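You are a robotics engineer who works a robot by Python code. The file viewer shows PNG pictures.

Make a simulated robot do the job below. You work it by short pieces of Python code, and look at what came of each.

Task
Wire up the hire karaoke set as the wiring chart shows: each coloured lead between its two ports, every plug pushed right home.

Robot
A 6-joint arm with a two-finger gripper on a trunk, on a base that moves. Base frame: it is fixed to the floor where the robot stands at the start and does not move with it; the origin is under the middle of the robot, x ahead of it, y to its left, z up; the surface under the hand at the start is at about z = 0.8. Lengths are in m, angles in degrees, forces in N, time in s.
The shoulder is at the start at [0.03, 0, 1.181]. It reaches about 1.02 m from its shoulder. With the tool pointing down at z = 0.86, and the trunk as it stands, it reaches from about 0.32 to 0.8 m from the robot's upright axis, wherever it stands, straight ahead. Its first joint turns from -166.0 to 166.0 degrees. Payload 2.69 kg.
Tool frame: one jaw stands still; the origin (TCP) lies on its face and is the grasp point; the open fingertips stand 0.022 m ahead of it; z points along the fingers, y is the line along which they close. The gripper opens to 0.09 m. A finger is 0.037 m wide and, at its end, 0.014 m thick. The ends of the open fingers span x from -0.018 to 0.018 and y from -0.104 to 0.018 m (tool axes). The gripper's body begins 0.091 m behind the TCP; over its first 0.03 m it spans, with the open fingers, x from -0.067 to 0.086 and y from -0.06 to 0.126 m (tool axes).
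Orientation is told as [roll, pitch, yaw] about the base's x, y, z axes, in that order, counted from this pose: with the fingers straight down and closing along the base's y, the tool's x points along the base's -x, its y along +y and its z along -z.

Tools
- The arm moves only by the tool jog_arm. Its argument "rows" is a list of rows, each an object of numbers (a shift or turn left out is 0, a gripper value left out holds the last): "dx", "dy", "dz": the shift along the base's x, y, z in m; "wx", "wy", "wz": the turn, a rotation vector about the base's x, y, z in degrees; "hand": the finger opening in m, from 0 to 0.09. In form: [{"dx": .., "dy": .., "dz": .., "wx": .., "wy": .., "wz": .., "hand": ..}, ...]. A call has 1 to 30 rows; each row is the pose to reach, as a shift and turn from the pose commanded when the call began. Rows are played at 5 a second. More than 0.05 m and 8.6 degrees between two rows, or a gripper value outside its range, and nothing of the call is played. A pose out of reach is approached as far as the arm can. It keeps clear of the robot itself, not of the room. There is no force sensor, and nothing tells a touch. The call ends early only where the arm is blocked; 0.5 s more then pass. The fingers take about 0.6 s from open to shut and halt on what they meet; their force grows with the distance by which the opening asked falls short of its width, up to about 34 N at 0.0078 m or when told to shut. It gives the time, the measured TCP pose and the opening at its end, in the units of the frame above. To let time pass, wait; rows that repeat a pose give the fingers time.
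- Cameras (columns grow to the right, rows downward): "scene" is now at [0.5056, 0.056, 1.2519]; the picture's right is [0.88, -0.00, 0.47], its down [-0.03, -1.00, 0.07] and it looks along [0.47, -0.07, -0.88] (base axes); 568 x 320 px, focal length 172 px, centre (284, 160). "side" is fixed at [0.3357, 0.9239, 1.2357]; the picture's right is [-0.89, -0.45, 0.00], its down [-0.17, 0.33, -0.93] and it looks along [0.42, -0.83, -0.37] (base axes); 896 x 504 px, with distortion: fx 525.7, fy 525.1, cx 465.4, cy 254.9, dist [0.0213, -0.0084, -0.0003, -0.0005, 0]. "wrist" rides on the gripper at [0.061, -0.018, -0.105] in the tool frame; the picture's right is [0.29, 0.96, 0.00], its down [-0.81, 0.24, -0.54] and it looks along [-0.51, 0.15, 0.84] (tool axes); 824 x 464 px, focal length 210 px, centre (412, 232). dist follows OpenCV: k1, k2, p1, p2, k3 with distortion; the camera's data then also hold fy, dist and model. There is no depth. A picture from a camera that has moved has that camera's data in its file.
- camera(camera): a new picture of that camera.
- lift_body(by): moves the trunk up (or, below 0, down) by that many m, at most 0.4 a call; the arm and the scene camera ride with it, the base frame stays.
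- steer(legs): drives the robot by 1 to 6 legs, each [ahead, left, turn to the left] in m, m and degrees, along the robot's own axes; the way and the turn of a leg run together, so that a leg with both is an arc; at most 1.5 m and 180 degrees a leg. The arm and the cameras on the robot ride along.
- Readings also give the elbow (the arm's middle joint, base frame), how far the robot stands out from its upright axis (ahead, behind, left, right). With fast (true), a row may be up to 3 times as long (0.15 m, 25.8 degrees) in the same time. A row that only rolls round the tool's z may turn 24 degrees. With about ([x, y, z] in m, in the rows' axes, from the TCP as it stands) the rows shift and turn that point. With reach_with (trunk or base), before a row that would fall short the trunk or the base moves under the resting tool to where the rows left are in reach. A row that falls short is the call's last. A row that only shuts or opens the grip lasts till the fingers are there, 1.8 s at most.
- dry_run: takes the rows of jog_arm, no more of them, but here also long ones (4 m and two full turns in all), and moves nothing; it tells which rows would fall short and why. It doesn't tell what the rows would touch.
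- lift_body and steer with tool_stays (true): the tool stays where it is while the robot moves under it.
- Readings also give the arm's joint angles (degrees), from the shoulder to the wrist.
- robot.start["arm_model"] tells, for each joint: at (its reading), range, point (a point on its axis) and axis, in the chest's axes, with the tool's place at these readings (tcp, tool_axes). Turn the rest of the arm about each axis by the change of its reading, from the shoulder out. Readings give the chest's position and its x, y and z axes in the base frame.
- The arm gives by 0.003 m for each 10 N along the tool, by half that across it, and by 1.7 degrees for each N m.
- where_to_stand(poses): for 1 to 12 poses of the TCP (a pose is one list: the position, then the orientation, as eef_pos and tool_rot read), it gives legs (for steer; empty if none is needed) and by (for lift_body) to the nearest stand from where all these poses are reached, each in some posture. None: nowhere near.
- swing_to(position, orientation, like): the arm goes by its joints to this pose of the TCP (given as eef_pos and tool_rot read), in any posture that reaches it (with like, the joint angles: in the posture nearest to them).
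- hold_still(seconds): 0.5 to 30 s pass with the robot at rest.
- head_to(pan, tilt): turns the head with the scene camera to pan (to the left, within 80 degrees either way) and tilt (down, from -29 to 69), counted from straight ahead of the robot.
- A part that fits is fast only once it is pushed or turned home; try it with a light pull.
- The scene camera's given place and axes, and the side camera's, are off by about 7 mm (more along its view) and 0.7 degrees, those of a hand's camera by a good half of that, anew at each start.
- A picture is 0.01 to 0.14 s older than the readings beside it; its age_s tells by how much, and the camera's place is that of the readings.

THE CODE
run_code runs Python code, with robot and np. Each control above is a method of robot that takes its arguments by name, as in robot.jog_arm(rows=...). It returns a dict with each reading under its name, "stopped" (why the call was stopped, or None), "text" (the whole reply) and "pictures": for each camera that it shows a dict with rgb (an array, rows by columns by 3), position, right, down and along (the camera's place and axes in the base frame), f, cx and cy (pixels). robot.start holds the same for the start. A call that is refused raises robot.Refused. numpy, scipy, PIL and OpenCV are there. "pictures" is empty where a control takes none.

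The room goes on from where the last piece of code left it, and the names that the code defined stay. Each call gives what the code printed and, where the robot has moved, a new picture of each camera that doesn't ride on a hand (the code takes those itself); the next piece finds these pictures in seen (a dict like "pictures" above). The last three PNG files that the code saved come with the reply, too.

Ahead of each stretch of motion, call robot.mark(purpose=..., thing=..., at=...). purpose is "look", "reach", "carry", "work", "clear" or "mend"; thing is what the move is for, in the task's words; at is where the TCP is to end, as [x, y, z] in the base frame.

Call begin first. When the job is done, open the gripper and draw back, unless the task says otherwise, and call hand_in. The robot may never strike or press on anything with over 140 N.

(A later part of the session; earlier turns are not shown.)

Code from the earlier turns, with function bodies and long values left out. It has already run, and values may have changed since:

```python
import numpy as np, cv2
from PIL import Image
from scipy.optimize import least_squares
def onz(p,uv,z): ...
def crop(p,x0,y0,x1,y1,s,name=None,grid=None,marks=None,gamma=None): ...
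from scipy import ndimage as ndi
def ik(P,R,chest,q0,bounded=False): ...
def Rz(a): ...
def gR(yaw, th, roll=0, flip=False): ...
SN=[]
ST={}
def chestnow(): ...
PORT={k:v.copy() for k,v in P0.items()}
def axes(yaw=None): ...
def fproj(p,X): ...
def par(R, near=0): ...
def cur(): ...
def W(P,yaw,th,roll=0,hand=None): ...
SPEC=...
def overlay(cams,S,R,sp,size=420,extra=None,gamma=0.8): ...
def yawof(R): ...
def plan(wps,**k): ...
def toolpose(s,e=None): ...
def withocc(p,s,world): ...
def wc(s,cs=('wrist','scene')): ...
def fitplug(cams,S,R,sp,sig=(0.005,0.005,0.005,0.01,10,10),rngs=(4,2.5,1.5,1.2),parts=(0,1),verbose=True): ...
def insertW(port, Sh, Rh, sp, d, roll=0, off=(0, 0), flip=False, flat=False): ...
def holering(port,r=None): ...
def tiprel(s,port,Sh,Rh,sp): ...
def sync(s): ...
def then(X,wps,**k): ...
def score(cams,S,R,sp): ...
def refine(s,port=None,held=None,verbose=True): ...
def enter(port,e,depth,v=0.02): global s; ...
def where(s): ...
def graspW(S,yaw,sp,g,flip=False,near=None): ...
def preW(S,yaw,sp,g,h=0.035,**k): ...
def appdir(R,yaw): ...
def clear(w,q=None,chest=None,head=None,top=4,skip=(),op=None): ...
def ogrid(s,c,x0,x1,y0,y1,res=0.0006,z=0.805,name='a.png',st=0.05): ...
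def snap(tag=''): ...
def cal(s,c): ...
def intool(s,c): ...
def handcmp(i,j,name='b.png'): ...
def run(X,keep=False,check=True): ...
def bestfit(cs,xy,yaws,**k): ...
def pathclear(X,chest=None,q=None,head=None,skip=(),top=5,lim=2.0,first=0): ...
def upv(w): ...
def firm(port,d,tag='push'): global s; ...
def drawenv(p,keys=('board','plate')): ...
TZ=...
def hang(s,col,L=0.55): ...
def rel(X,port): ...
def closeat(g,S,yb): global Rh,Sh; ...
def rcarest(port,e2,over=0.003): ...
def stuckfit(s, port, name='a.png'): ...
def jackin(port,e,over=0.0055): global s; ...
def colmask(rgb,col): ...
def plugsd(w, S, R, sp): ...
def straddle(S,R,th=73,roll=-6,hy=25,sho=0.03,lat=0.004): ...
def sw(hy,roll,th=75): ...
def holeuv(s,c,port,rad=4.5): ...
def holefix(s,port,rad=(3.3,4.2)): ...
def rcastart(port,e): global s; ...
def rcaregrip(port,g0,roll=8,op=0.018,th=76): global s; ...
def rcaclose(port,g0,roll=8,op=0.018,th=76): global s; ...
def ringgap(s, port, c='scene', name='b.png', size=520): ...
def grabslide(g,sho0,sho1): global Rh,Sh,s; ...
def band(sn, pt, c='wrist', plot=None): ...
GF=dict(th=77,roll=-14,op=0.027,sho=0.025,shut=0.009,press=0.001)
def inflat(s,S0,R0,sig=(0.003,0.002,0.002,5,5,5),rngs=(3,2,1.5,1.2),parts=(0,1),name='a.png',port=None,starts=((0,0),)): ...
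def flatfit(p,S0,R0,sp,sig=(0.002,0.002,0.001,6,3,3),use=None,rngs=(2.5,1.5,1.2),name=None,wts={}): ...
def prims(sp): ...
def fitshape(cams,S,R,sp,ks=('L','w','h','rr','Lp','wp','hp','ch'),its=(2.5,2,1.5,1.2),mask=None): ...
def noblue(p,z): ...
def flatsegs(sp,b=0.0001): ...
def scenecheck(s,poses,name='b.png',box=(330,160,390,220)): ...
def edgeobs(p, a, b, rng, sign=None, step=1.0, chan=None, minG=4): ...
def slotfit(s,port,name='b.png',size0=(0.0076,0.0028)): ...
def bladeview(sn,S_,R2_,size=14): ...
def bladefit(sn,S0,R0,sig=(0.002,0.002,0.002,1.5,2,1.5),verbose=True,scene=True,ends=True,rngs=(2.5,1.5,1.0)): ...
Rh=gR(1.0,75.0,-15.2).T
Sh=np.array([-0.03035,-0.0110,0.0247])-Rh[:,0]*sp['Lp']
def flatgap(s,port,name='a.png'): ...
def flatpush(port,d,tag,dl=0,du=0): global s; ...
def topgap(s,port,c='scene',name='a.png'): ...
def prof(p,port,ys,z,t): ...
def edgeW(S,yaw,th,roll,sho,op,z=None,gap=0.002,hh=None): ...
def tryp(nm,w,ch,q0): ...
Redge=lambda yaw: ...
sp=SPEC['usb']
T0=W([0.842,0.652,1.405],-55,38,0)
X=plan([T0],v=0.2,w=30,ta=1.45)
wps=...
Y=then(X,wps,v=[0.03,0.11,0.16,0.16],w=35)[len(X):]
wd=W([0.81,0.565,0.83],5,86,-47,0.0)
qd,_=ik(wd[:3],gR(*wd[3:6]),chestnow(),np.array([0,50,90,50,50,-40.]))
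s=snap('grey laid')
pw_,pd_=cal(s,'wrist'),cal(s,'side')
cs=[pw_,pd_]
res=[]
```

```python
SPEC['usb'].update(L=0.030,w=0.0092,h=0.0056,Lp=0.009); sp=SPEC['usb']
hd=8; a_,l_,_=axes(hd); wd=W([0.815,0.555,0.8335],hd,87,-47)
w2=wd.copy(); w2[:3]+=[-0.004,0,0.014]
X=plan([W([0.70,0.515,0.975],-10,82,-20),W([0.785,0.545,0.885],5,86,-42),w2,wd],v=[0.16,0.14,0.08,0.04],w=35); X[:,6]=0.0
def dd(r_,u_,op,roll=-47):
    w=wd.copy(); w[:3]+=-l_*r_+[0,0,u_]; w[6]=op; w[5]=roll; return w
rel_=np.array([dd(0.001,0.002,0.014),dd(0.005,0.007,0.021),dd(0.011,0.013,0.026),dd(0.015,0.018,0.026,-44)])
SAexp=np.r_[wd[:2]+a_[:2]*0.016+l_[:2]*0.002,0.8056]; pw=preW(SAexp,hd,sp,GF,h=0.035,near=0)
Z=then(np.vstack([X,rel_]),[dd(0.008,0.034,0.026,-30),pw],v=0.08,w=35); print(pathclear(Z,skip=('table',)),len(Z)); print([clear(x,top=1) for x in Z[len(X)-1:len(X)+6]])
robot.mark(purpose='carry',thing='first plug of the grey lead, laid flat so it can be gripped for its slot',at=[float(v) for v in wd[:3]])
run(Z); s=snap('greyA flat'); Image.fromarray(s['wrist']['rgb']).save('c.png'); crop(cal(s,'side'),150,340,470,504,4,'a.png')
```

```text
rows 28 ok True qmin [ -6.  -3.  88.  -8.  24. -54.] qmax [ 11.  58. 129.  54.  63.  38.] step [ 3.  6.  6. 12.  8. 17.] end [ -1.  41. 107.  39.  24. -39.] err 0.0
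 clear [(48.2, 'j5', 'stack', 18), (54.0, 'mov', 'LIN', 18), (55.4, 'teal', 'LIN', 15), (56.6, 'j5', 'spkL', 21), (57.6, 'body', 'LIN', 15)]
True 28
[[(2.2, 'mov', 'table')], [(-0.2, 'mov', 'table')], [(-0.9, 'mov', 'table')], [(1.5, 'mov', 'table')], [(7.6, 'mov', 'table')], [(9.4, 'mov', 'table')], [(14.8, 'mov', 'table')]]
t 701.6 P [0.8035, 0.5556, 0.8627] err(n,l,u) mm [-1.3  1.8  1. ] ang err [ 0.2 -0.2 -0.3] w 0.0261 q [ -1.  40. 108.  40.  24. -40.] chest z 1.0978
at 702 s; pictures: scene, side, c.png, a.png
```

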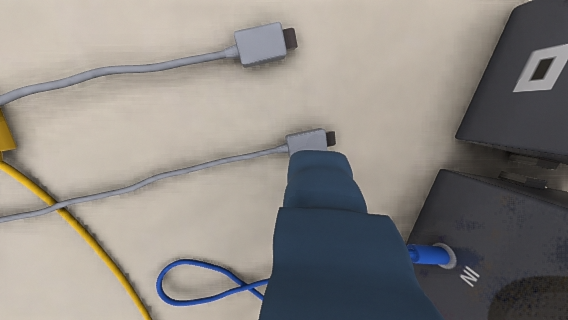

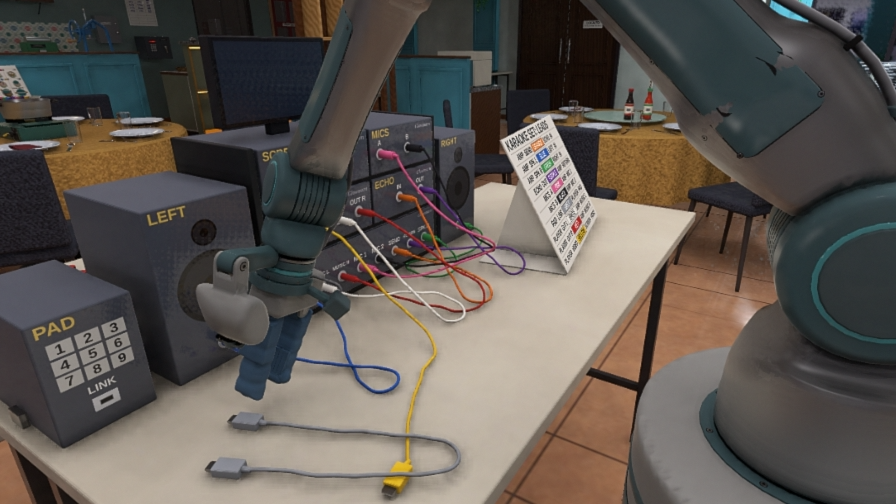

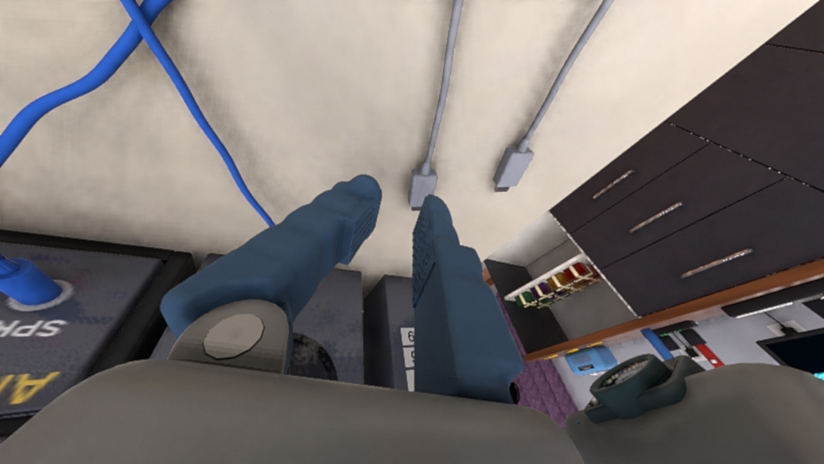

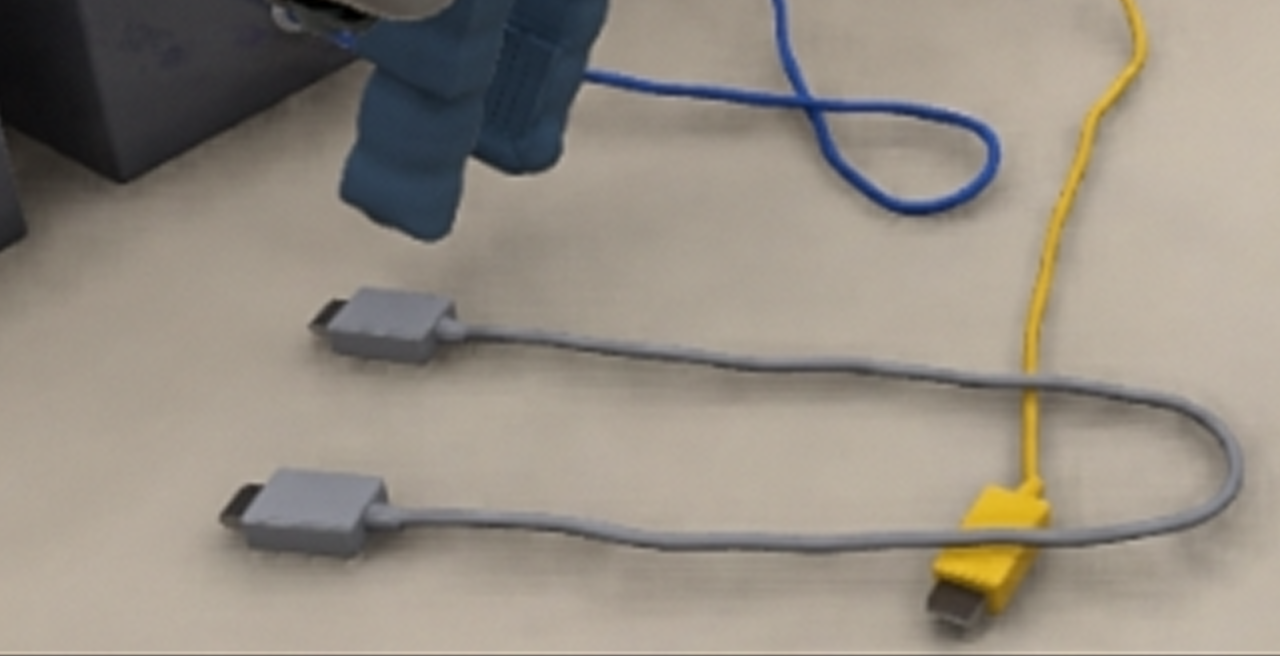

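```python
print(s['T0'][0],s['e'],s['r']['eef_pos'])
ims=[]
for c,pt in(('scene','LINK'),('side','LINK'),('scene','LIN'),('wrist','SPKL')):
    p=cal(s,c); uv=fproj(p,holering(pt)); cc=(uv.max(0)+uv.min(0))/2; h=int((uv.max(0)-uv.min(0)).max()*0.75+4); x0,y0=int(cc[0])-h,int(cc[1])-h; sc=380/(2*h); im=np.ascontiguousarray(cv2.resize(crop(p,x0,y0,x0+2*h,y0+2*h,sc),(380,380)))
    for q in uv: cv2.circle(im,(int((q[0]-x0+0.5)*sc),int((q[1]-y0+0.5)*sc)),2,(255,255,0),-1)
    ims.append(im)
Image.fromarray(np.hstack(ims)).save('a.png')
```

```text
[0.8031 0.5554 0.8629] [0. 0. 0. 0. 0. 0.] [0.8035, 0.5556, 0.8627]
at 702 s; pictures: a.png
```

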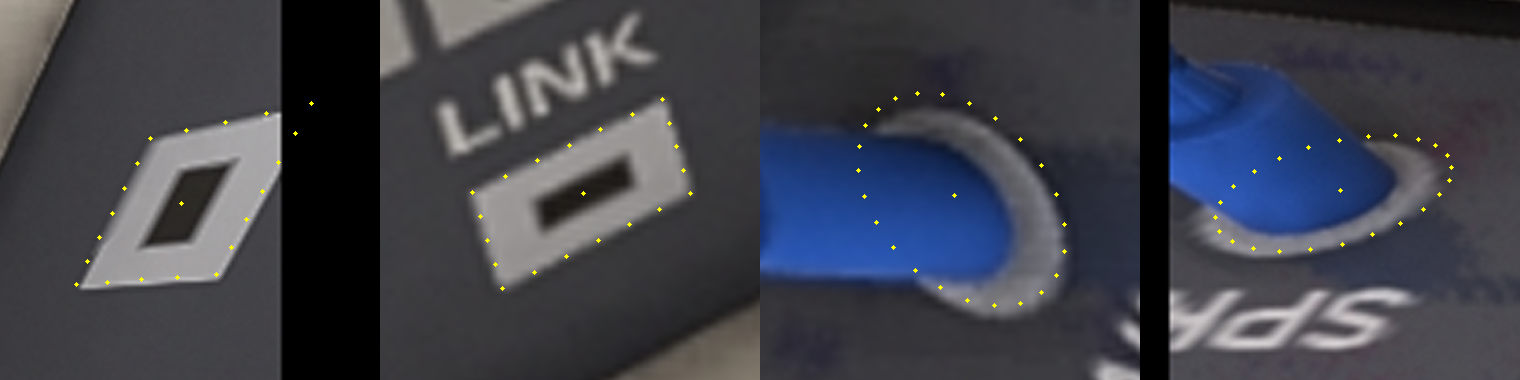

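```python
refine(s); cs=wc(s); pd_=cal(s,'side')
gA=onz(cal(s,'scene'),(326,139),0.8056); gB=onz(cal(s,'scene'),(285,41),0.8056); print(gA,gB)
SA,RA=bestfit(cs,gA[:2],(12,18,24),ds=(-0.003,0,0.003),zs=0.0005,ps=1); SB,RB=bestfit(cs,gB[:2],(12,18,24),ds=(-0.003,0,0.003),zs=0.0005,ps=1)
SB2,RB2,spB,dB=fitshape(cs+[pd_],SB,RB,sp); SA2,RA2,spA,dA=fitshape(cs+[pd_],SA,RA,sp); print(np.round(np.array(dB)*1000,1),np.round(np.array(dA)*1000,1))
Image.fromarray(np.vstack([np.hstack([overlay([p],S_+d,R2_,q,450) for p,d in zip(cs+[pd_],ds)]) for S_,R2_,q,ds in((SA2,RA2,spA,dA),(SB2,RB2,spB,dB))])).save('a.png')
```

```text
rings sLINK:34/0.43 e [ 0.   0.6 -0.6] [-0.    0.02  0.01] dport [0. 0. 0.]
[0.8258 0.5784 0.8056] [0.7833 0.644  0.8056]
 plug [0.8231 0.5787 0.8067] yaw 16.5 pitch -1.2 [16.9, 16.8, 16.8, 16.8, 16.8]
 plug [0.781  0.6431 0.8073] yaw 21.2 pitch -3.4 [18.6, 18.5, 18.4, 18.4, 17.5]
{'L': (np.float64(29.75), np.float64(0.25)), 'w': (np.float64(9.76), np.float64(0.11)), 'h': (np.float64(6.1), np.float64(0.25)), 'rr': (np.float64(2.06), np.float64(0.48)), 'Lp': (np.float64(10.11), np.float64(0.2)), 'wp': (np.float64(6.11), np.float64(0.11)), 'hp': (np.float64(2.2), np.float64(0.21)), 'ch': (np.float64(1.07), np.float64(0.14))} [0.7805 0.6434 0.8064] [-0.1 -2.2 -1.8] bias [ 0.05 -0.07] res 0.11
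{'L': (np.float64(30.24), np.float64(0.53)), 'w': (np.float64(8.52), np.float64(0.27)), 'h': (np.float64(6.28), np.float64(0.48)), 'rr': (np.float64(0.73), np.float64(0.87)), 'Lp': (np.float64(8.43), np.float64(0.65)), 'wp': (np.float64(5.76), np.float64(0.31)), 'hp': (np.float64(0.57), np.float64(0.56)), 'ch': (np.float64(0.37), np.float64(0.31))} [0.8237 0.5788 0.8066] [ 3.  -5.1 -1.1] bias [-0.02 -0.01] res 0.17
[[-0.1  0.2 -0.1]
 [-0.1 -0.6  1.2]
 [ 0.2  0.3 -0.1]] [[ 0.2  0.9 -0. ]
 [ 0.2 -0.3  0.5]
 [-0.2 -0.9  0.5]]
at 702 s; pictures: a.png
```

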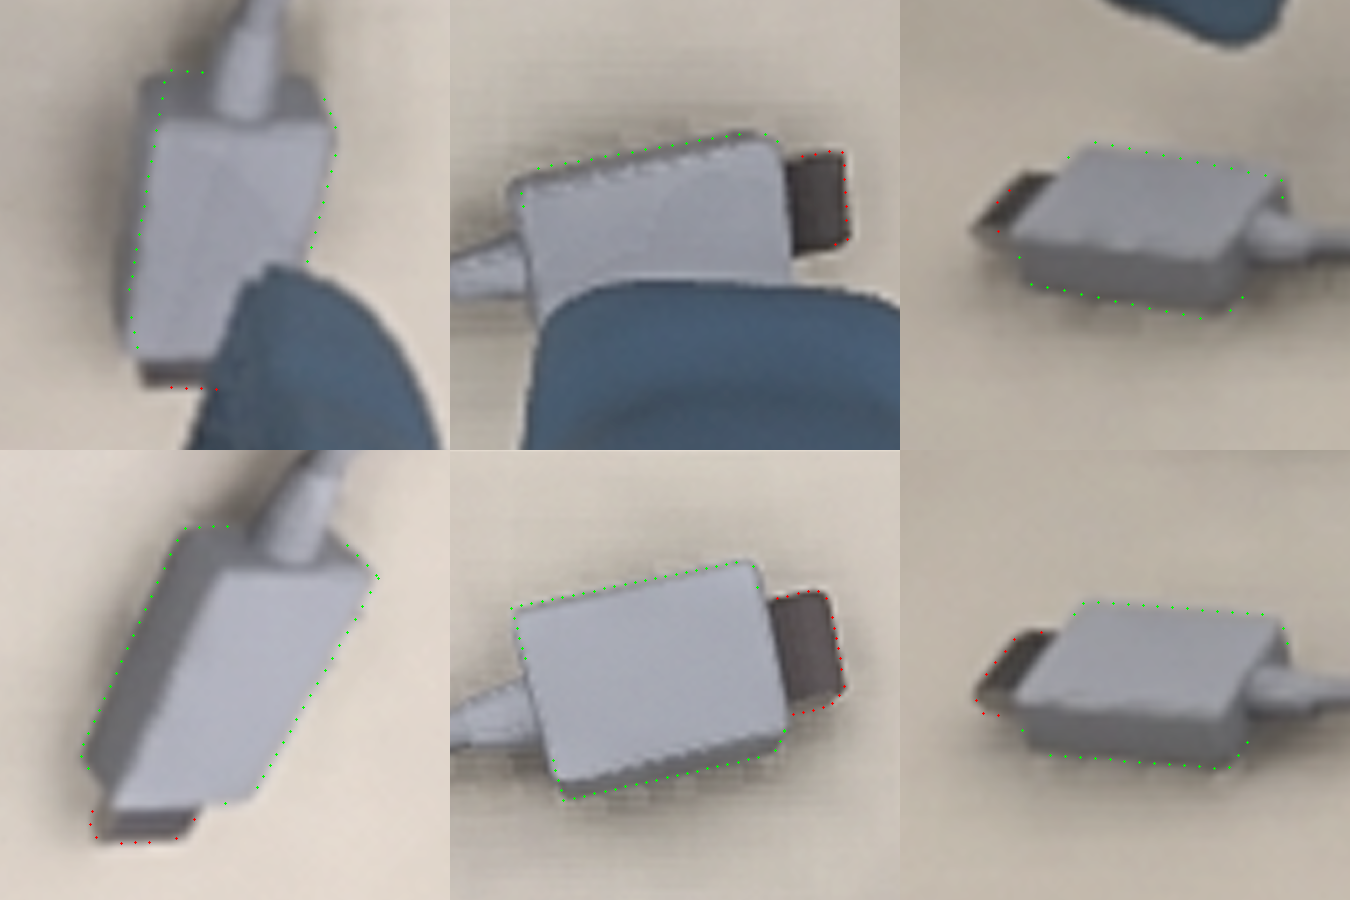

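```python
SPEC['usb'].update(L=0.0298,w=0.0098,h=0.0059,rr=0.0016,Lp=0.010,wp=0.006,hp=0.0022,ch=0.0009); sp=SPEC['usb']
def tablefit(cs,xy,yaws,ds=(-0.002,0,0.002),ls=(-0.0015,0,0.0015)):
    out=[]
    for y0 in yaws:
        a,l,u=axes(y0)
        for d in ds:
            for e_ in ls:
                Sn,Rn=fitplug(cs,np.array([xy[0],xy[1],TZ+sp['h']+0.0002])+a*d+l*e_,Rz(y0),sp,sig=(0.006,0.006,0.0005,0.3,0.4,12),verbose=False); out.append((score(cs,Sn,Rn,sp),Sn,Rn))
    out.sort(key=lambda b:-b[0]); print([(round(float(o[0]),1),o[1].round(4).tolist(),round(yawof(o[2]),1)) for o in out[:3]]); return out[0][1:]
SA,RA=tablefit(cs+[pd_],(0.8233,0.5775),(15,19)); SB,RB=tablefit(cs+[pd_],(0.7805,0.6434),(18,21))
Image.fromarray(np.vstack([overlay(cs+[pd_],S_,R2_,sp,450) for S_,R2_ in((SA,RA),(SB,RB))])).save('a.png')
print(ringgap(s,'LIN')[0])
```

```text
[(19.4, [0.8228, 0.5779, 0.8062], np.float64(16.5)), (19.4, [0.8228, 0.5779, 0.8062], np.float64(16.5)), (19.4, [0.8228, 0.5779, 0.8062], np.float64(16.5))]
[(21.8, [0.7805, 0.6434, 0.8065], np.float64(19.6)), (21.8, [0.7805, 0.6434, 0.8065], np.float64(19.6)), (21.8, [0.7805, 0.6434, 0.8065], np.float64(19.6))]
 ringgap LIN scene gap mm 2.49 side -0.03 dr 0.31 n 38 31 ring shift [ 6.  -3.6 -3.4] R 11.0 ring plane 0.00
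2.487261213813677
at 702 s; pictures: a.png, b.png
```

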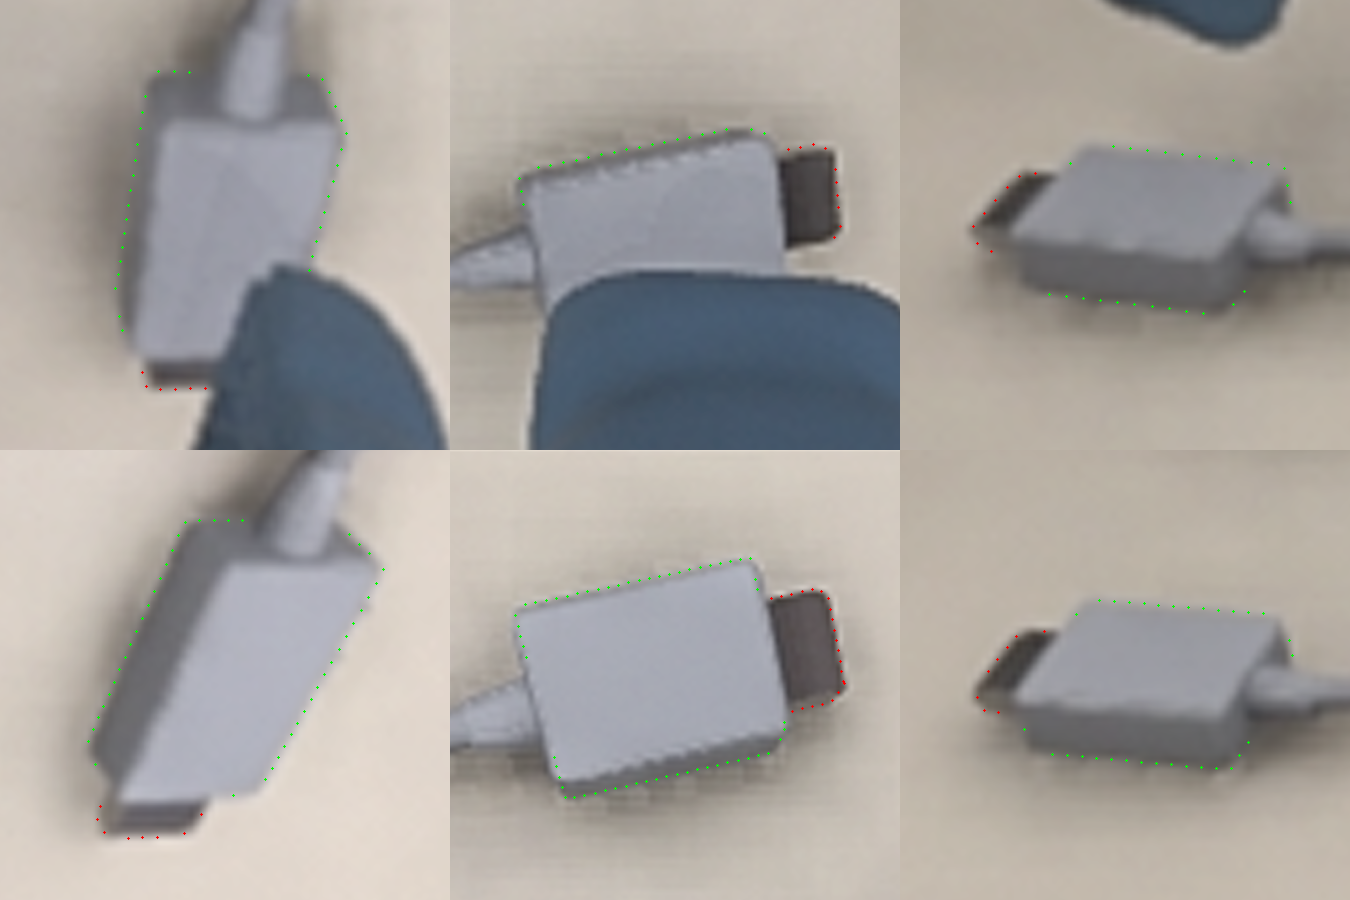

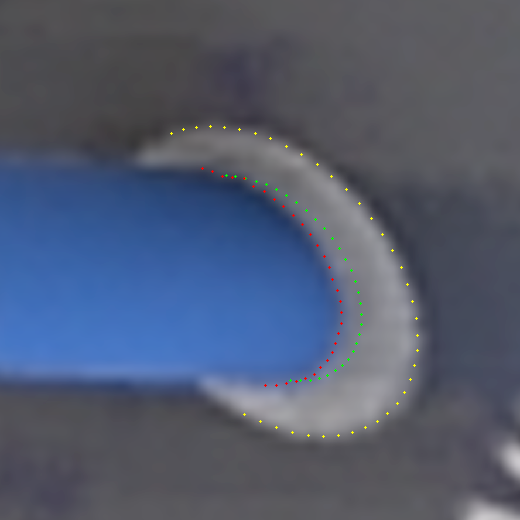

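```python
def grabflat(S,yb,g,back=0.0):
    global s,Sh,Rh
    sync(s); A,G,R_=graspW(S,yb,sp,g,near=ST['yaw']); A0=A.copy(); A0[:3]+=appdir(R_,yb)*0.016-axes(yb)[0]*back
    X=plan([A0,A],v=[0.07,0.04],w=25,ta=0.3); X[:,6]=g['op']; rows=[A*0.5+G*0.5]
    for h in (0.021,0.021,0.012,0.008,0.008):
        q=G.copy(); q[6]=h; rows.append(q)
    X=np.vstack([X,rows])
    if not pathclear(X,skip=('table',)): raise Exception('near')
    r=run(X,keep=True); s=snap('flat held'); refine(s,verbose=False); where(s)
    P_,R_=toolpose(s); Sh=R_.T@(np.r_[S[:2],TZ+sp['h']]-P_); Rh=R_.T@Rz(yb); Sh[1]=-0.0106; print(' nominal',(Sh*1000).round(1),par(Rh.T).round(1))
robot.mark(purpose='reach',thing='first plug of the grey lead',at=[0.795,0.578,0.824])
GF.update(th=75,sho=0.0275); grabflat(SA,16.5,GF); s['tag']='greyA held'; iG=len(SN)-1
Sa,Ra,im1=flatfit(intool(s,'wrist'),Sh,Rh,sp,sig=(0.002,0.001,0.0004,0.7,0.7,2),rngs=(3,2,1.5,1.2)); print(Sa,par(Ra.T))
Image.fromarray(im1).save('a.png'); Image.fromarray(bladeview(s,Sa,Ra)).save('b.png')
```

```text
rows 12 ok True qmin [ -3.  40. 108.  40.  23. -55.] qmax [ -1.  44. 108.  48.  24. -40.] step [0. 1. 0. 2. 1. 5.] end [ -3.  44. 108.  48.  23. -55.] err 0.0
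 clear [(72.2, 'mov', 'LIN', 0), (99.4, 'body', 'LIN', 7), (103.9, 'fix', 'LIN', 0), (117.4, 'teal', 'LIN', 7), (118.2, 'teal', 'spkL', 0)]
t 704.4 P [0.7953, 0.5767, 0.8242] err(n,l,u) mm [ 1.  -0.3  0.1] ang err [ 0.1 -0.   0.2] w 0.0183 q [ -3.  44. 108.  48.  22. -55.] chest z 1.0978
 tool [0.7949 0.5767 0.8243] cmd [0.7943 0.5771 0.8241] par [ 16.6  74.9 -13.8] w 0.0183
 nominal [-21.9 -10.6  22.8] [  0.1  74.9 -13.8]
 flatfit d [-0.24  0.43  0.17] [-1.  -1.9 -0.1] sig [0.52 0.26 0.41] [0.8 0.4 0.7] {'botL': (1, 0.76), 'front': (12, -0.95), 'left': (19, 0.1), 'rearL': (3, 0.04), 'rearR': (4, 0.43), 'rearside': (6, -0.83), 'right': (2, 0.5), 'tip': (8, 0.07)}
[-0.0217 -0.0101  0.0226] [ -0.3191  76.8597 -14.8353]
at 704 s; pictures: scene, side, a.png, b.png
```

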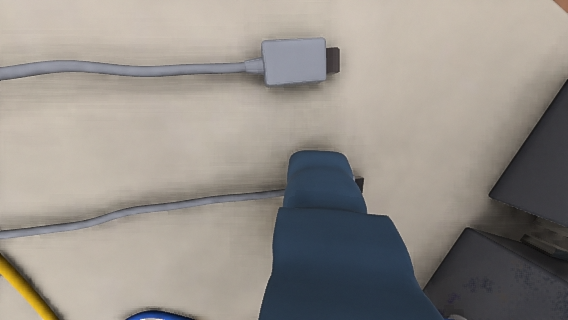

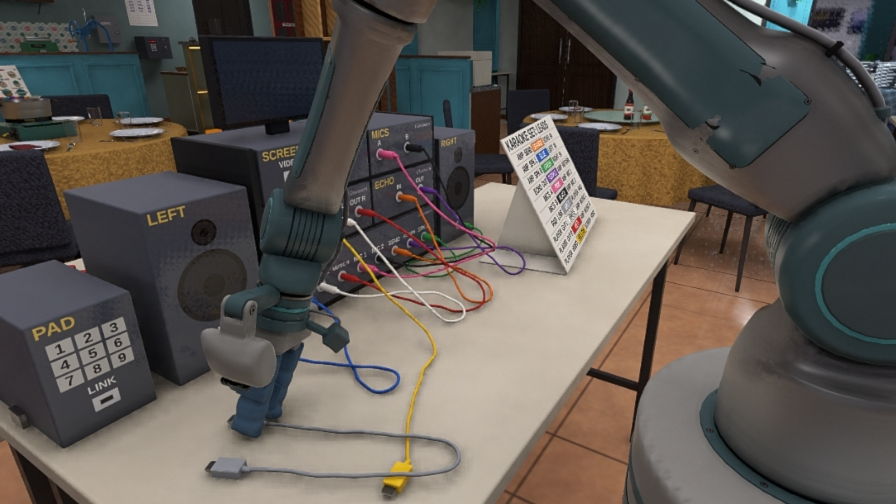

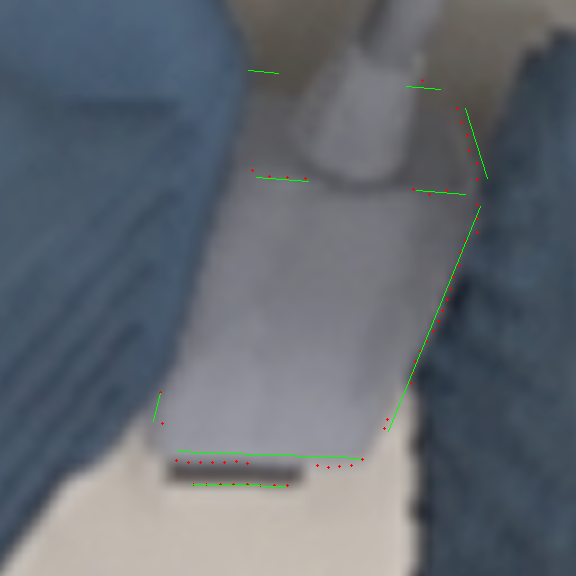

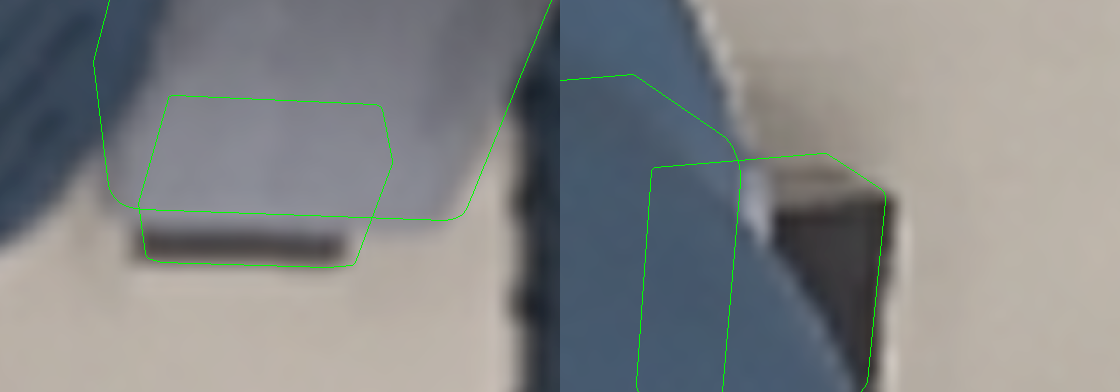

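```python
sA=SN[iG-1]; cams=[withocc(cal(s,'scene'),s,True),withocc(cal(s,'wrist'),s,True),withocc(cal(sA,'scene'),sA,True),withocc(cal(sA,'wrist'),sA,True),cal(s,'side')]
Sq,Rq,spq,ds=fitshape(cams,SB,RB,sp); print((np.array(ds)*1000).round(1))
Image.fromarray(np.hstack([overlay([cams[k]],Sq+ds[k],Rq,spq,750) for k in(0,1)])).save('a.png')
p=cams[0]; a_=Rq[:,0]; S_=Sq+ds[0]; print('camera rel',((p['position']-S_)@Rq*1000).round(1))
for z,t in((spq['h'],np.arange(-0.003,0.003,0.00025)),(spq['h'],np.arange(-0.033,-0.027,0.00025)),(spq['hp'],np.arange(0.007,0.012,0.00025))):
    ys=np.linspace(-0.004,0.004,9) if t[0]>-0.01 else [-0.007,-0.006,0.006,0.007]
    v=np.mean([ndi.map_coordinates(p['rgb'].astype(float).mean(2),fproj(p,S_+Rq[:,1]*y+Rq[:,2]*z+a_*t[:,None]).T[::-1],order=3) for y in ys],0); print(list(zip((t*1000).round(2).tolist(),v.round(0).tolist())))
```

```text
{'L': (np.float64(30.39), np.float64(0.21)), 'w': (np.float64(9.17), np.float64(0.26)), 'h': (np.float64(5.52), np.float64(0.17)), 'rr': (np.float64(-0.0), np.float64(0.28)), 'Lp': (np.float64(9.63), np.float64(0.16)), 'wp': (np.float64(5.89), np.float64(0.08)), 'hp': (np.float64(2.12), np.float64(0.15)), 'ch': (np.float64(0.87), np.float64(0.11))} [0.7811 0.6437 0.8057] [ 0.8  0.6 -0.4] bias [0.07 0.01] res 0.16
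[[ 1.   0.8 -1.2]
 [ 0.6  0.1 -0.2]
 [-0.5 -1.3  3.4]
 [-0.2  0.2  0.2]
 [ 0.1 -0.1  0.3]]
camera rel [-39.7 -20.   99. ]
[(-3.0, 154.0), (-2.75, 154.0), (-2.5, 154.0), (-2.25, 153.0), (-2.0, 153.0), (-1.75, 153.0), (-1.5, 153.0), (-1.25, 153.0), (-1.0, 149.0), (-0.75, 147.0), (-0.5, 150.0), (-0.25, 148.0), (0.0, 123.0), (0.25, 84.0), (0.5, 58.0), (0.75, 53.0), (1.0, 56.0), (1.25, 59.0), (1.5, 59.0), (1.75, 59.0), (2.0, 58.0), (2.25, 58.0), (2.5, 59.0), (2.75, 60.0)]
[(-33.0, 111.0), (-32.75, 114.0), (-32.5, 120.0), (-32.25, 116.0), (-32.0, 109.0), (-31.75, 113.0), (-31.5, 128.0), (-31.25, 143.0), (-31.0, 151.0), (-30.75, 153.0), (-30.5, 154.0), (-30.25, 156.0), (-30.0, 159.0), (-29.75, 159.0), (-29.5, 157.0), (-29.25, 156.0), (-29.0, 156.0), (-28.75, 156.0), (-28.5, 156.0), (-28.25, 156.0), (-28.0, 156.0), (-27.75, 155.0), (-27.5, 155.0), (-27.25, 155.0), (-27.0, 155.0)]
[(7.0, 69.0), (7.25, 71.0), (7.5, 73.0), (7.75, 74.0), (8.0, 73.0), (8.25, 68.0), (8.5, 64.0), (8.75, 67.0), (9.0, 80.0), (9.25, 109.0), (9.5, 147.0), (9.75, 174.0), (10.0, 176.0), (10.25, 167.0), (10.5, 161.0), (10.75, 161.0), (11.0, 163.0), (11.25, 164.0), (11.5, 165.0), (11.75, 166.0)]
at 704 s; pictures: a.png
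```

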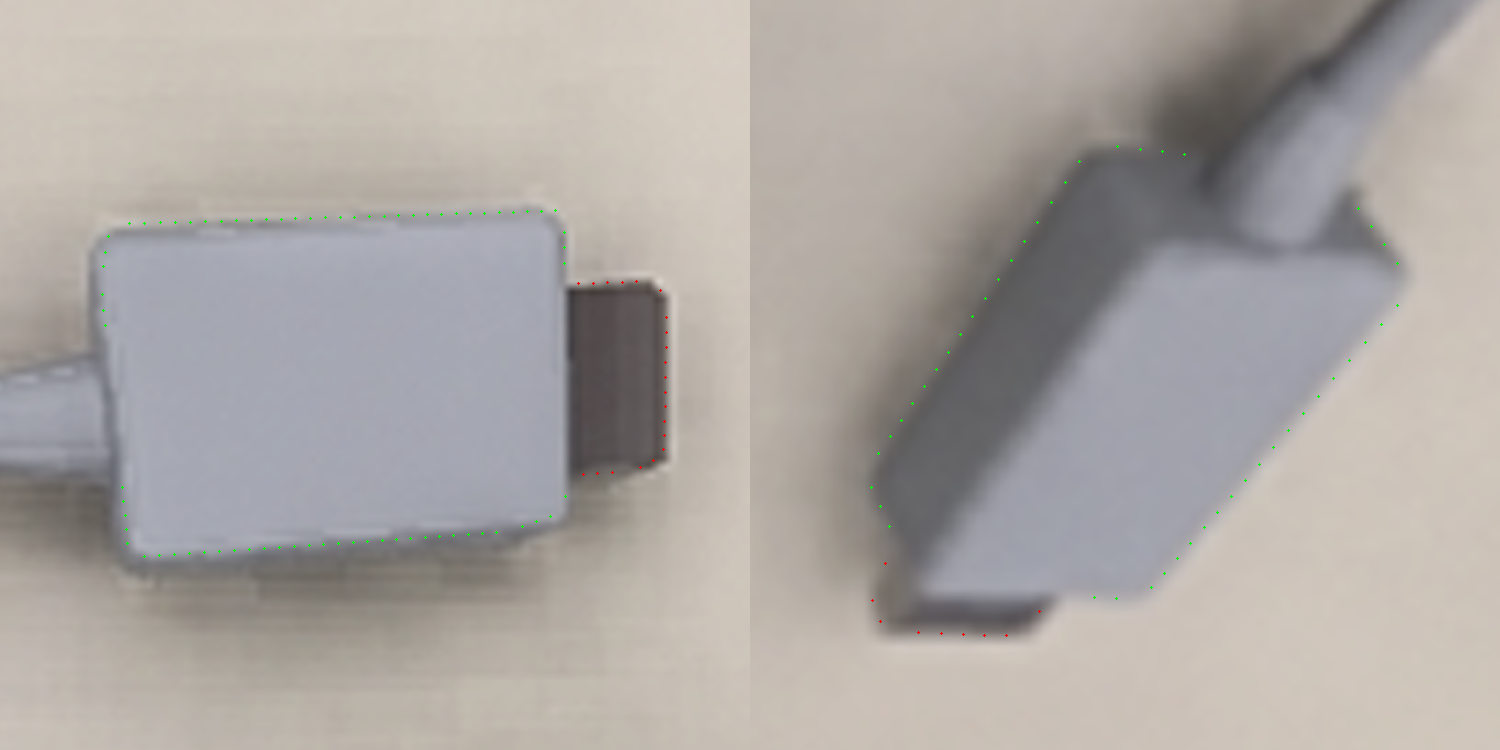

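```python
SPEC['usb'].update(L=0.031,Lp=0.0094); sp=SPEC['usb']
def tipfit(sn,S0,R0,sig=(0.002,0.002,0.0005),rngs=(2.5,1.5,1.0),dark=True):
    Lp,wp,hp,ch=[sp[k] for k in('Lp','wp','hp','ch')]; A=np.array; pw_,ps_=intool(sn,'wrist'),intool(sn,'scene')
    segs=[('tip',pw_,A([Lp,-wp+0.002,hp-ch]),A([Lp,wp-0.002,hp-ch]),0.25)]+[('ends',pw_,A([Lp-0.0026,y,hp]),A([Lp-0.002,y,hp]),0.5) for y in(-wp,wp)*4]
    segs+=[('stip',ps_,A([Lp,0.001,hp-ch]),A([Lp,wp-0.0012,hp-ch]),0.25),('stop',ps_,A([Lp-0.0055,wp,hp]),A([Lp-0.002,wp,hp]),0.4)]
    x=np.zeros(3)
    for rng in rngs:
        S=S0+R0@x; ob=[]
        for k,p,a,b,bs in segs:
            qa,qb=fproj(p,S+R0@a),fproj(p,S+R0@b); tg=qb-qa; nn=np.array([-tg[1],tg[0]]); o=np.sign(nn@((qa+qb)/2-fproj(p,S+R0@A([Lp/2,0,hp]))))
            for f,q,n_,g in edgeobs(p,S+R0@a,S+R0@b,rng,o,minG=5): ob.append((k,p,a*(1-f)+b*f,q,n_*o,bs))
        ks=sorted(set(o[0] for o in ob)); bsd=A([[o[5] for o in ob if o[0]==k][0] for k in ks])
        f=lambda z:np.r_[z[:3]/A(sig),z[3:]/bsd,[((fproj(p,S0+R0@(z[:3]+M))-q)@n_+z[3+ks.index(k)])/0.25 for k,p,M,q,n_,bs in ob]]
        so=least_squares(f,np.r_[x,np.zeros(len(ks))],loss='soft_l1',x_scale=np.r_[sig,bsd]); x=so.x[:3]
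    S=S0+R0@x; print(' tipfit d',(x*1000).round(2),{k:(sum(o[0]==k for o in ob),round(float(b),2)) for k,b in zip(ks,so.x[3:])},'tip',((S+R0[:,0]*Lp)*1000).round(2)); return S
Sh1=Sh+Rh[:,0]*0.0006
St=tipfit(s,Sh1,Rh); St2=tipfit(s,Sh1,Rh,sig=(0.002,0.002,0.002))
Image.fromarray(np.vstack([bladeview(s,St,Rh),bladeview(s,St2,Rh)])).save('b.png')
Sh=St; port='PPAD'; wi=insertW(port,Sh,Rh,sp,-0.007,flat=True); wp=insertW(port,Sh,Rh,sp,-0.05,flat=True); wp[2]+=0.003; wh=insertW(port,Sh,Rh,sp,sp['Lp'],flat=True)
print(wi.round(3),clear(wh,op=0.019),clear(wh,op=0.026))
sync(s); c=cur()[0]; w1=c.copy(); w1[:3]+=[0.002,-0.002,0.04]
X=plan([w1,W([0.805,0.50,0.94],5,75,-14),W([0.825,0.40,0.975],-3,75,-14),wp,wi],v=[0.1,0.16,0.16,0.13,0.07],w=35); print(pathclear(X,first=1))
```

```text
tipfit d [ 0.69 -0.36 -0.11] {'ends': (16, 0.05), 'stip': (6, 0.09), 'stop': (5, -0.06), 'tip': (10, -0.16)} tip [-32.23 -10.99  25.57]
 tipfit d [ 0.74 -0.34 -0.16] {'ends': (16, 0.05), 'stip': (6, 0.08), 'stop': (5, -0.1), 'tip': (10, -0.14)} tip [-32.26 -10.99  25.63]
[  0.889   0.362   0.974  -5.354  74.913 -13.818     nan] [(6.0, 'fix', 'stack'), (8.2, 'mov', 'PVID'), (8.7, 'teal', 'stack'), (9.5, 'mov', 'stack')] [(2.2, 'mov', 'PVID'), (6.0, 'fix', 'stack'), (8.7, 'teal', 'stack'), (9.5, 'mov', 'stack')]
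rows 16 ok True qmin [ -3.  31.  87.  23.  22. -55.] qmax [ 17.  44. 108.  48.  43. -24.] step [3. 3. 3. 3. 2. 4.] end [ 16.  39.  87.  23.  43. -24.] err 0.0
 clear [(16.1, 'fix', 'table', 1), (16.9, 'mov', 'table', 1), (18.5, 'mov', 'PVID', 15), (22.4, 'fix', 'stack', 15), (25.1, 'teal', 'stack', 15)]
True
at 704 s; pictures: b.png
```

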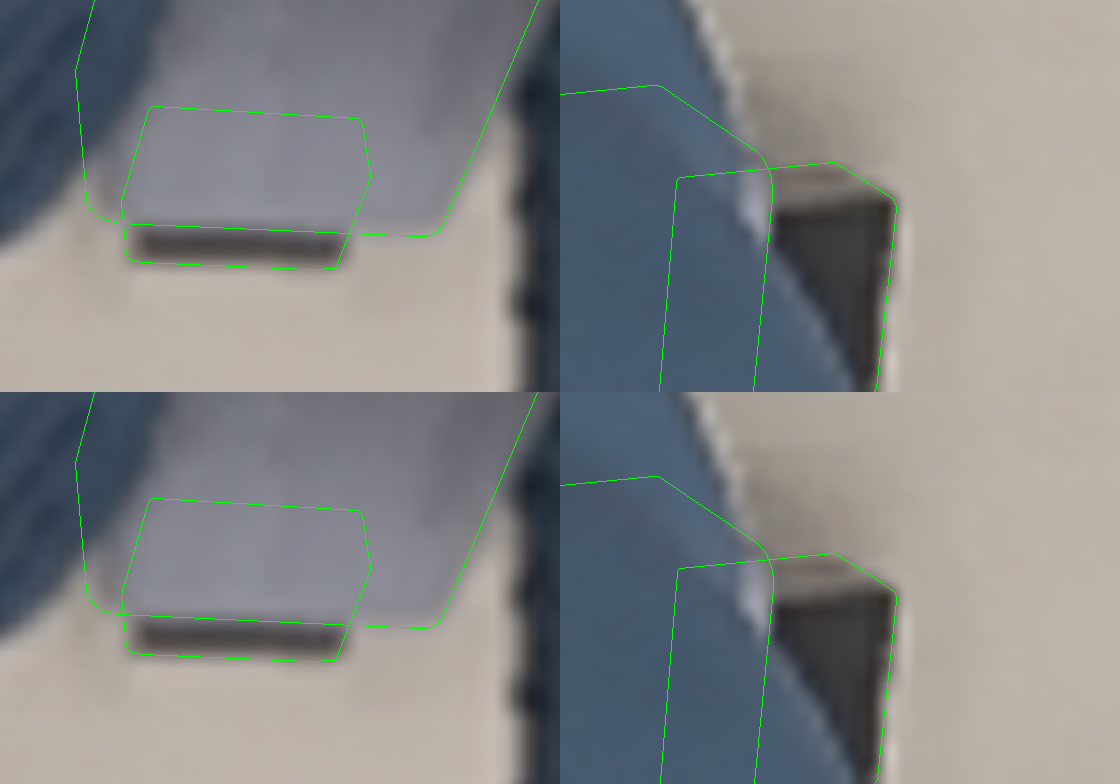

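```python
robot.mark(purpose='carry',thing='first plug of the grey lead to PLAYER PAD',at=[float(v) for v in wi[:3]])
run(X); s=snap('PPAD pre'); refine(s,port,(Sh,Rh,sp)); C_,xs=slotfit(s,port,size0=(0.0067,0.003)); PORT[port]=C_; e=tiprel(s,port,Sh,Rh,sp)
Image.fromarray(np.vstack([bladeview(SN[iG],Sh,Rh),bladeview(s,Sh,Rh)])).save('a.png'); handcmp(iG,len(SN)-1,'c.png')
```

```text
t 708.7 P [0.8889, 0.3601, 0.9747] err(n,l,u) mm [-0.1 -1.6  0.2] ang err [ 0.1  0.1 -0.1] w 0.0183 q [ 16.  39.  87.  24.  43. -24.] chest z 1.0979
 rings wPPAD:21/0.14 wSVID:16/0.07 wLINK:42/0.24 sPPAD:22/0.12 e [-0.1  0.3 -0.7] [ 0.   -0.02  0.01] dport [-0.1   0.01  0.07]
 slot rel (in,left,up) mm [-0.54 -0.21  0.26] roll -0.1 half size [6.79 2.93] n [[14, 4, 15, 4], [16, 5, 16, 5]] res 0.05
 tip rel. port (in,left,up) mm [-7.15 -0.33 -0.96] axis yaw,pitch,roll [ 0.3 -0.1  0.2]
at 709 s; pictures: scene, side, b.png, a.png, c.png
```

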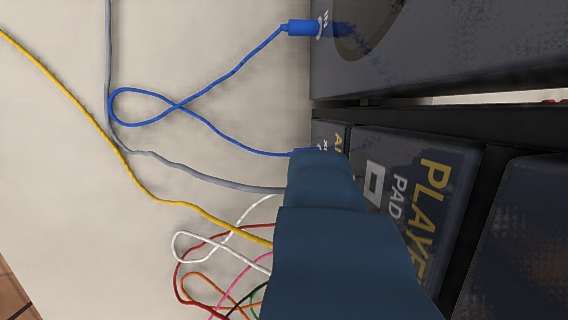

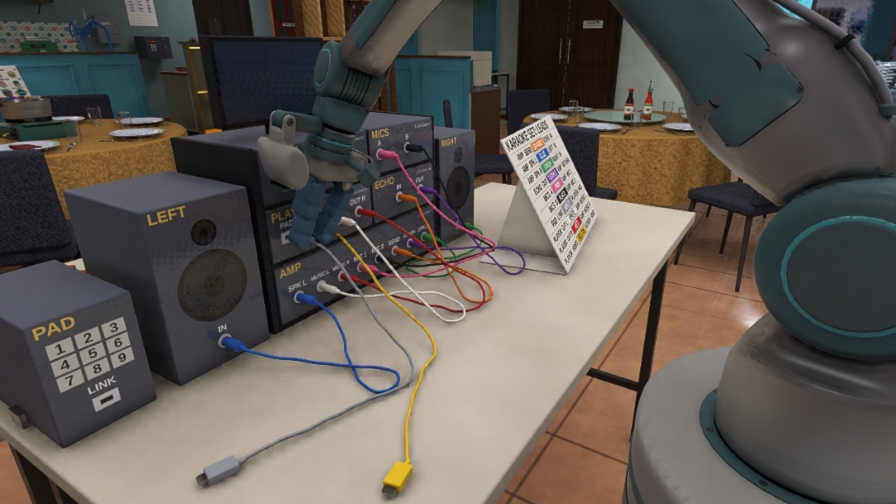

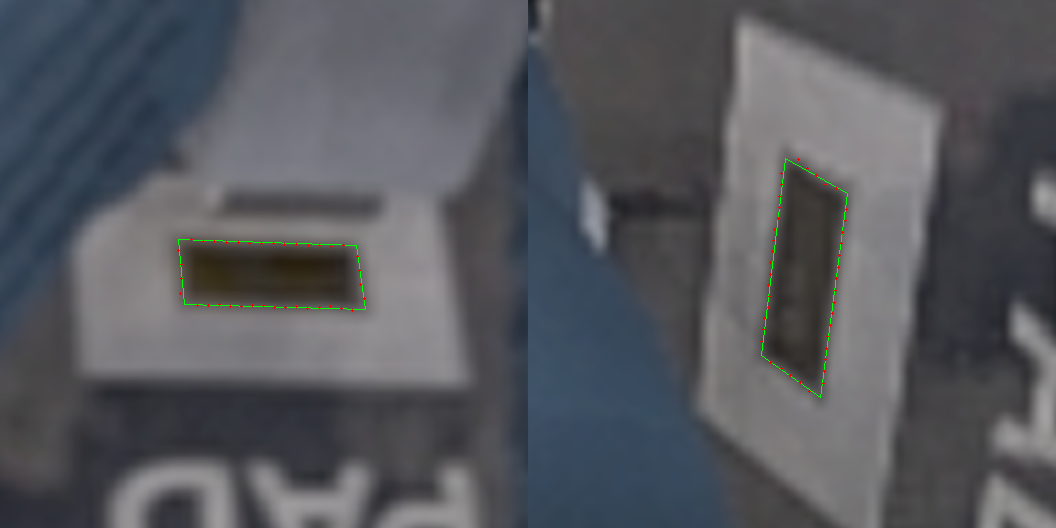

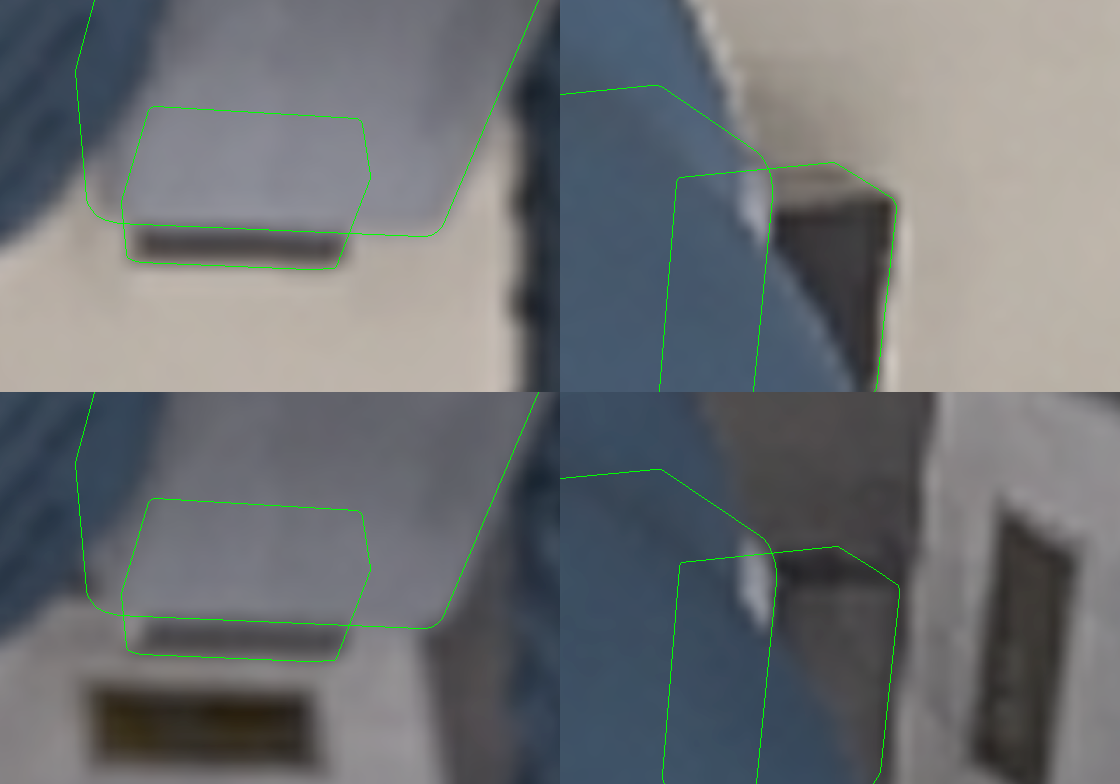

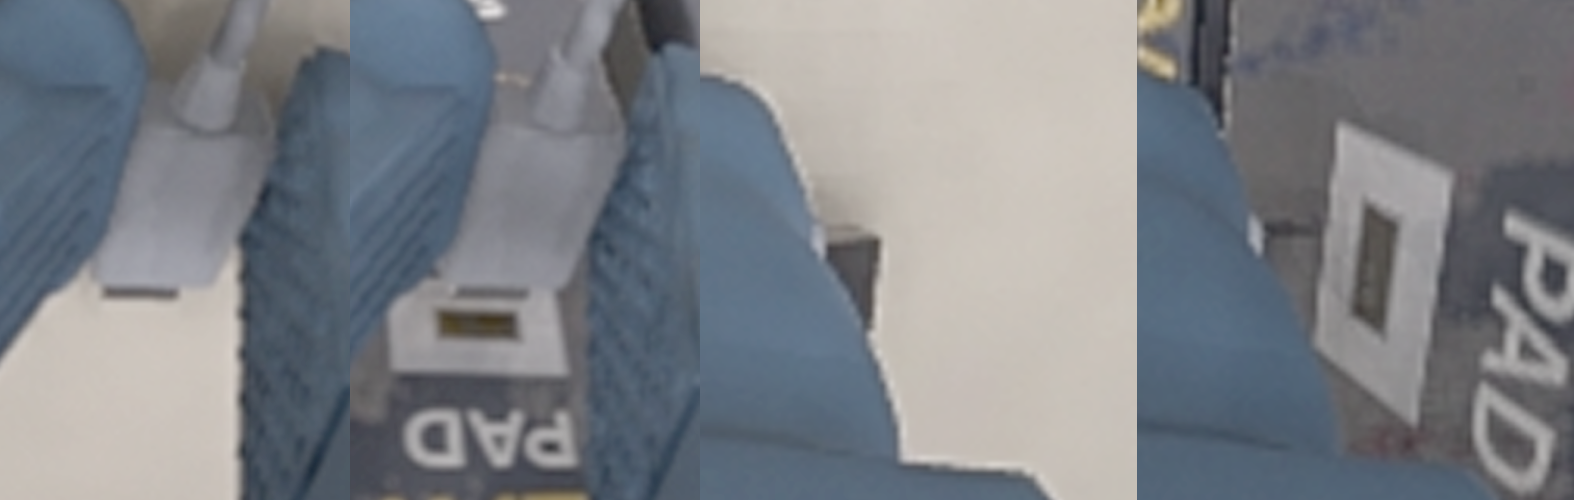

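```python
robot.mark(purpose='work',thing='grey plug into PLAYER PAD',at=[float(v) for v in cur()[0][:3]+axes()[0]*(sp['Lp']-e[0])])
i0=len(SN)-1; e2=enter(port,e+[0,0.0001,-0.0004],0.0055,v=0.015); handcmp(i0,len(SN)-1); Image.fromarray(bladeview(s,Sh,Rh)).save('a.png')
```

```text
t 710.0 P [0.899, 0.3602, 0.9756] err(n,l,u) mm [-2.6  0.8 -0.5] ang err [ 0.1  0.3 -0.1] w 0.0179 q [ 16.  40.  84.  23.  45. -23.] chest z 1.0977
 tip rel. port (in,left,up) mm [ 3.45  0.01 -0.32] axis yaw,pitch,roll [ 0.2 -0.3  0.2]
at 710 s; pictures: scene, side, b.png, a.png
```

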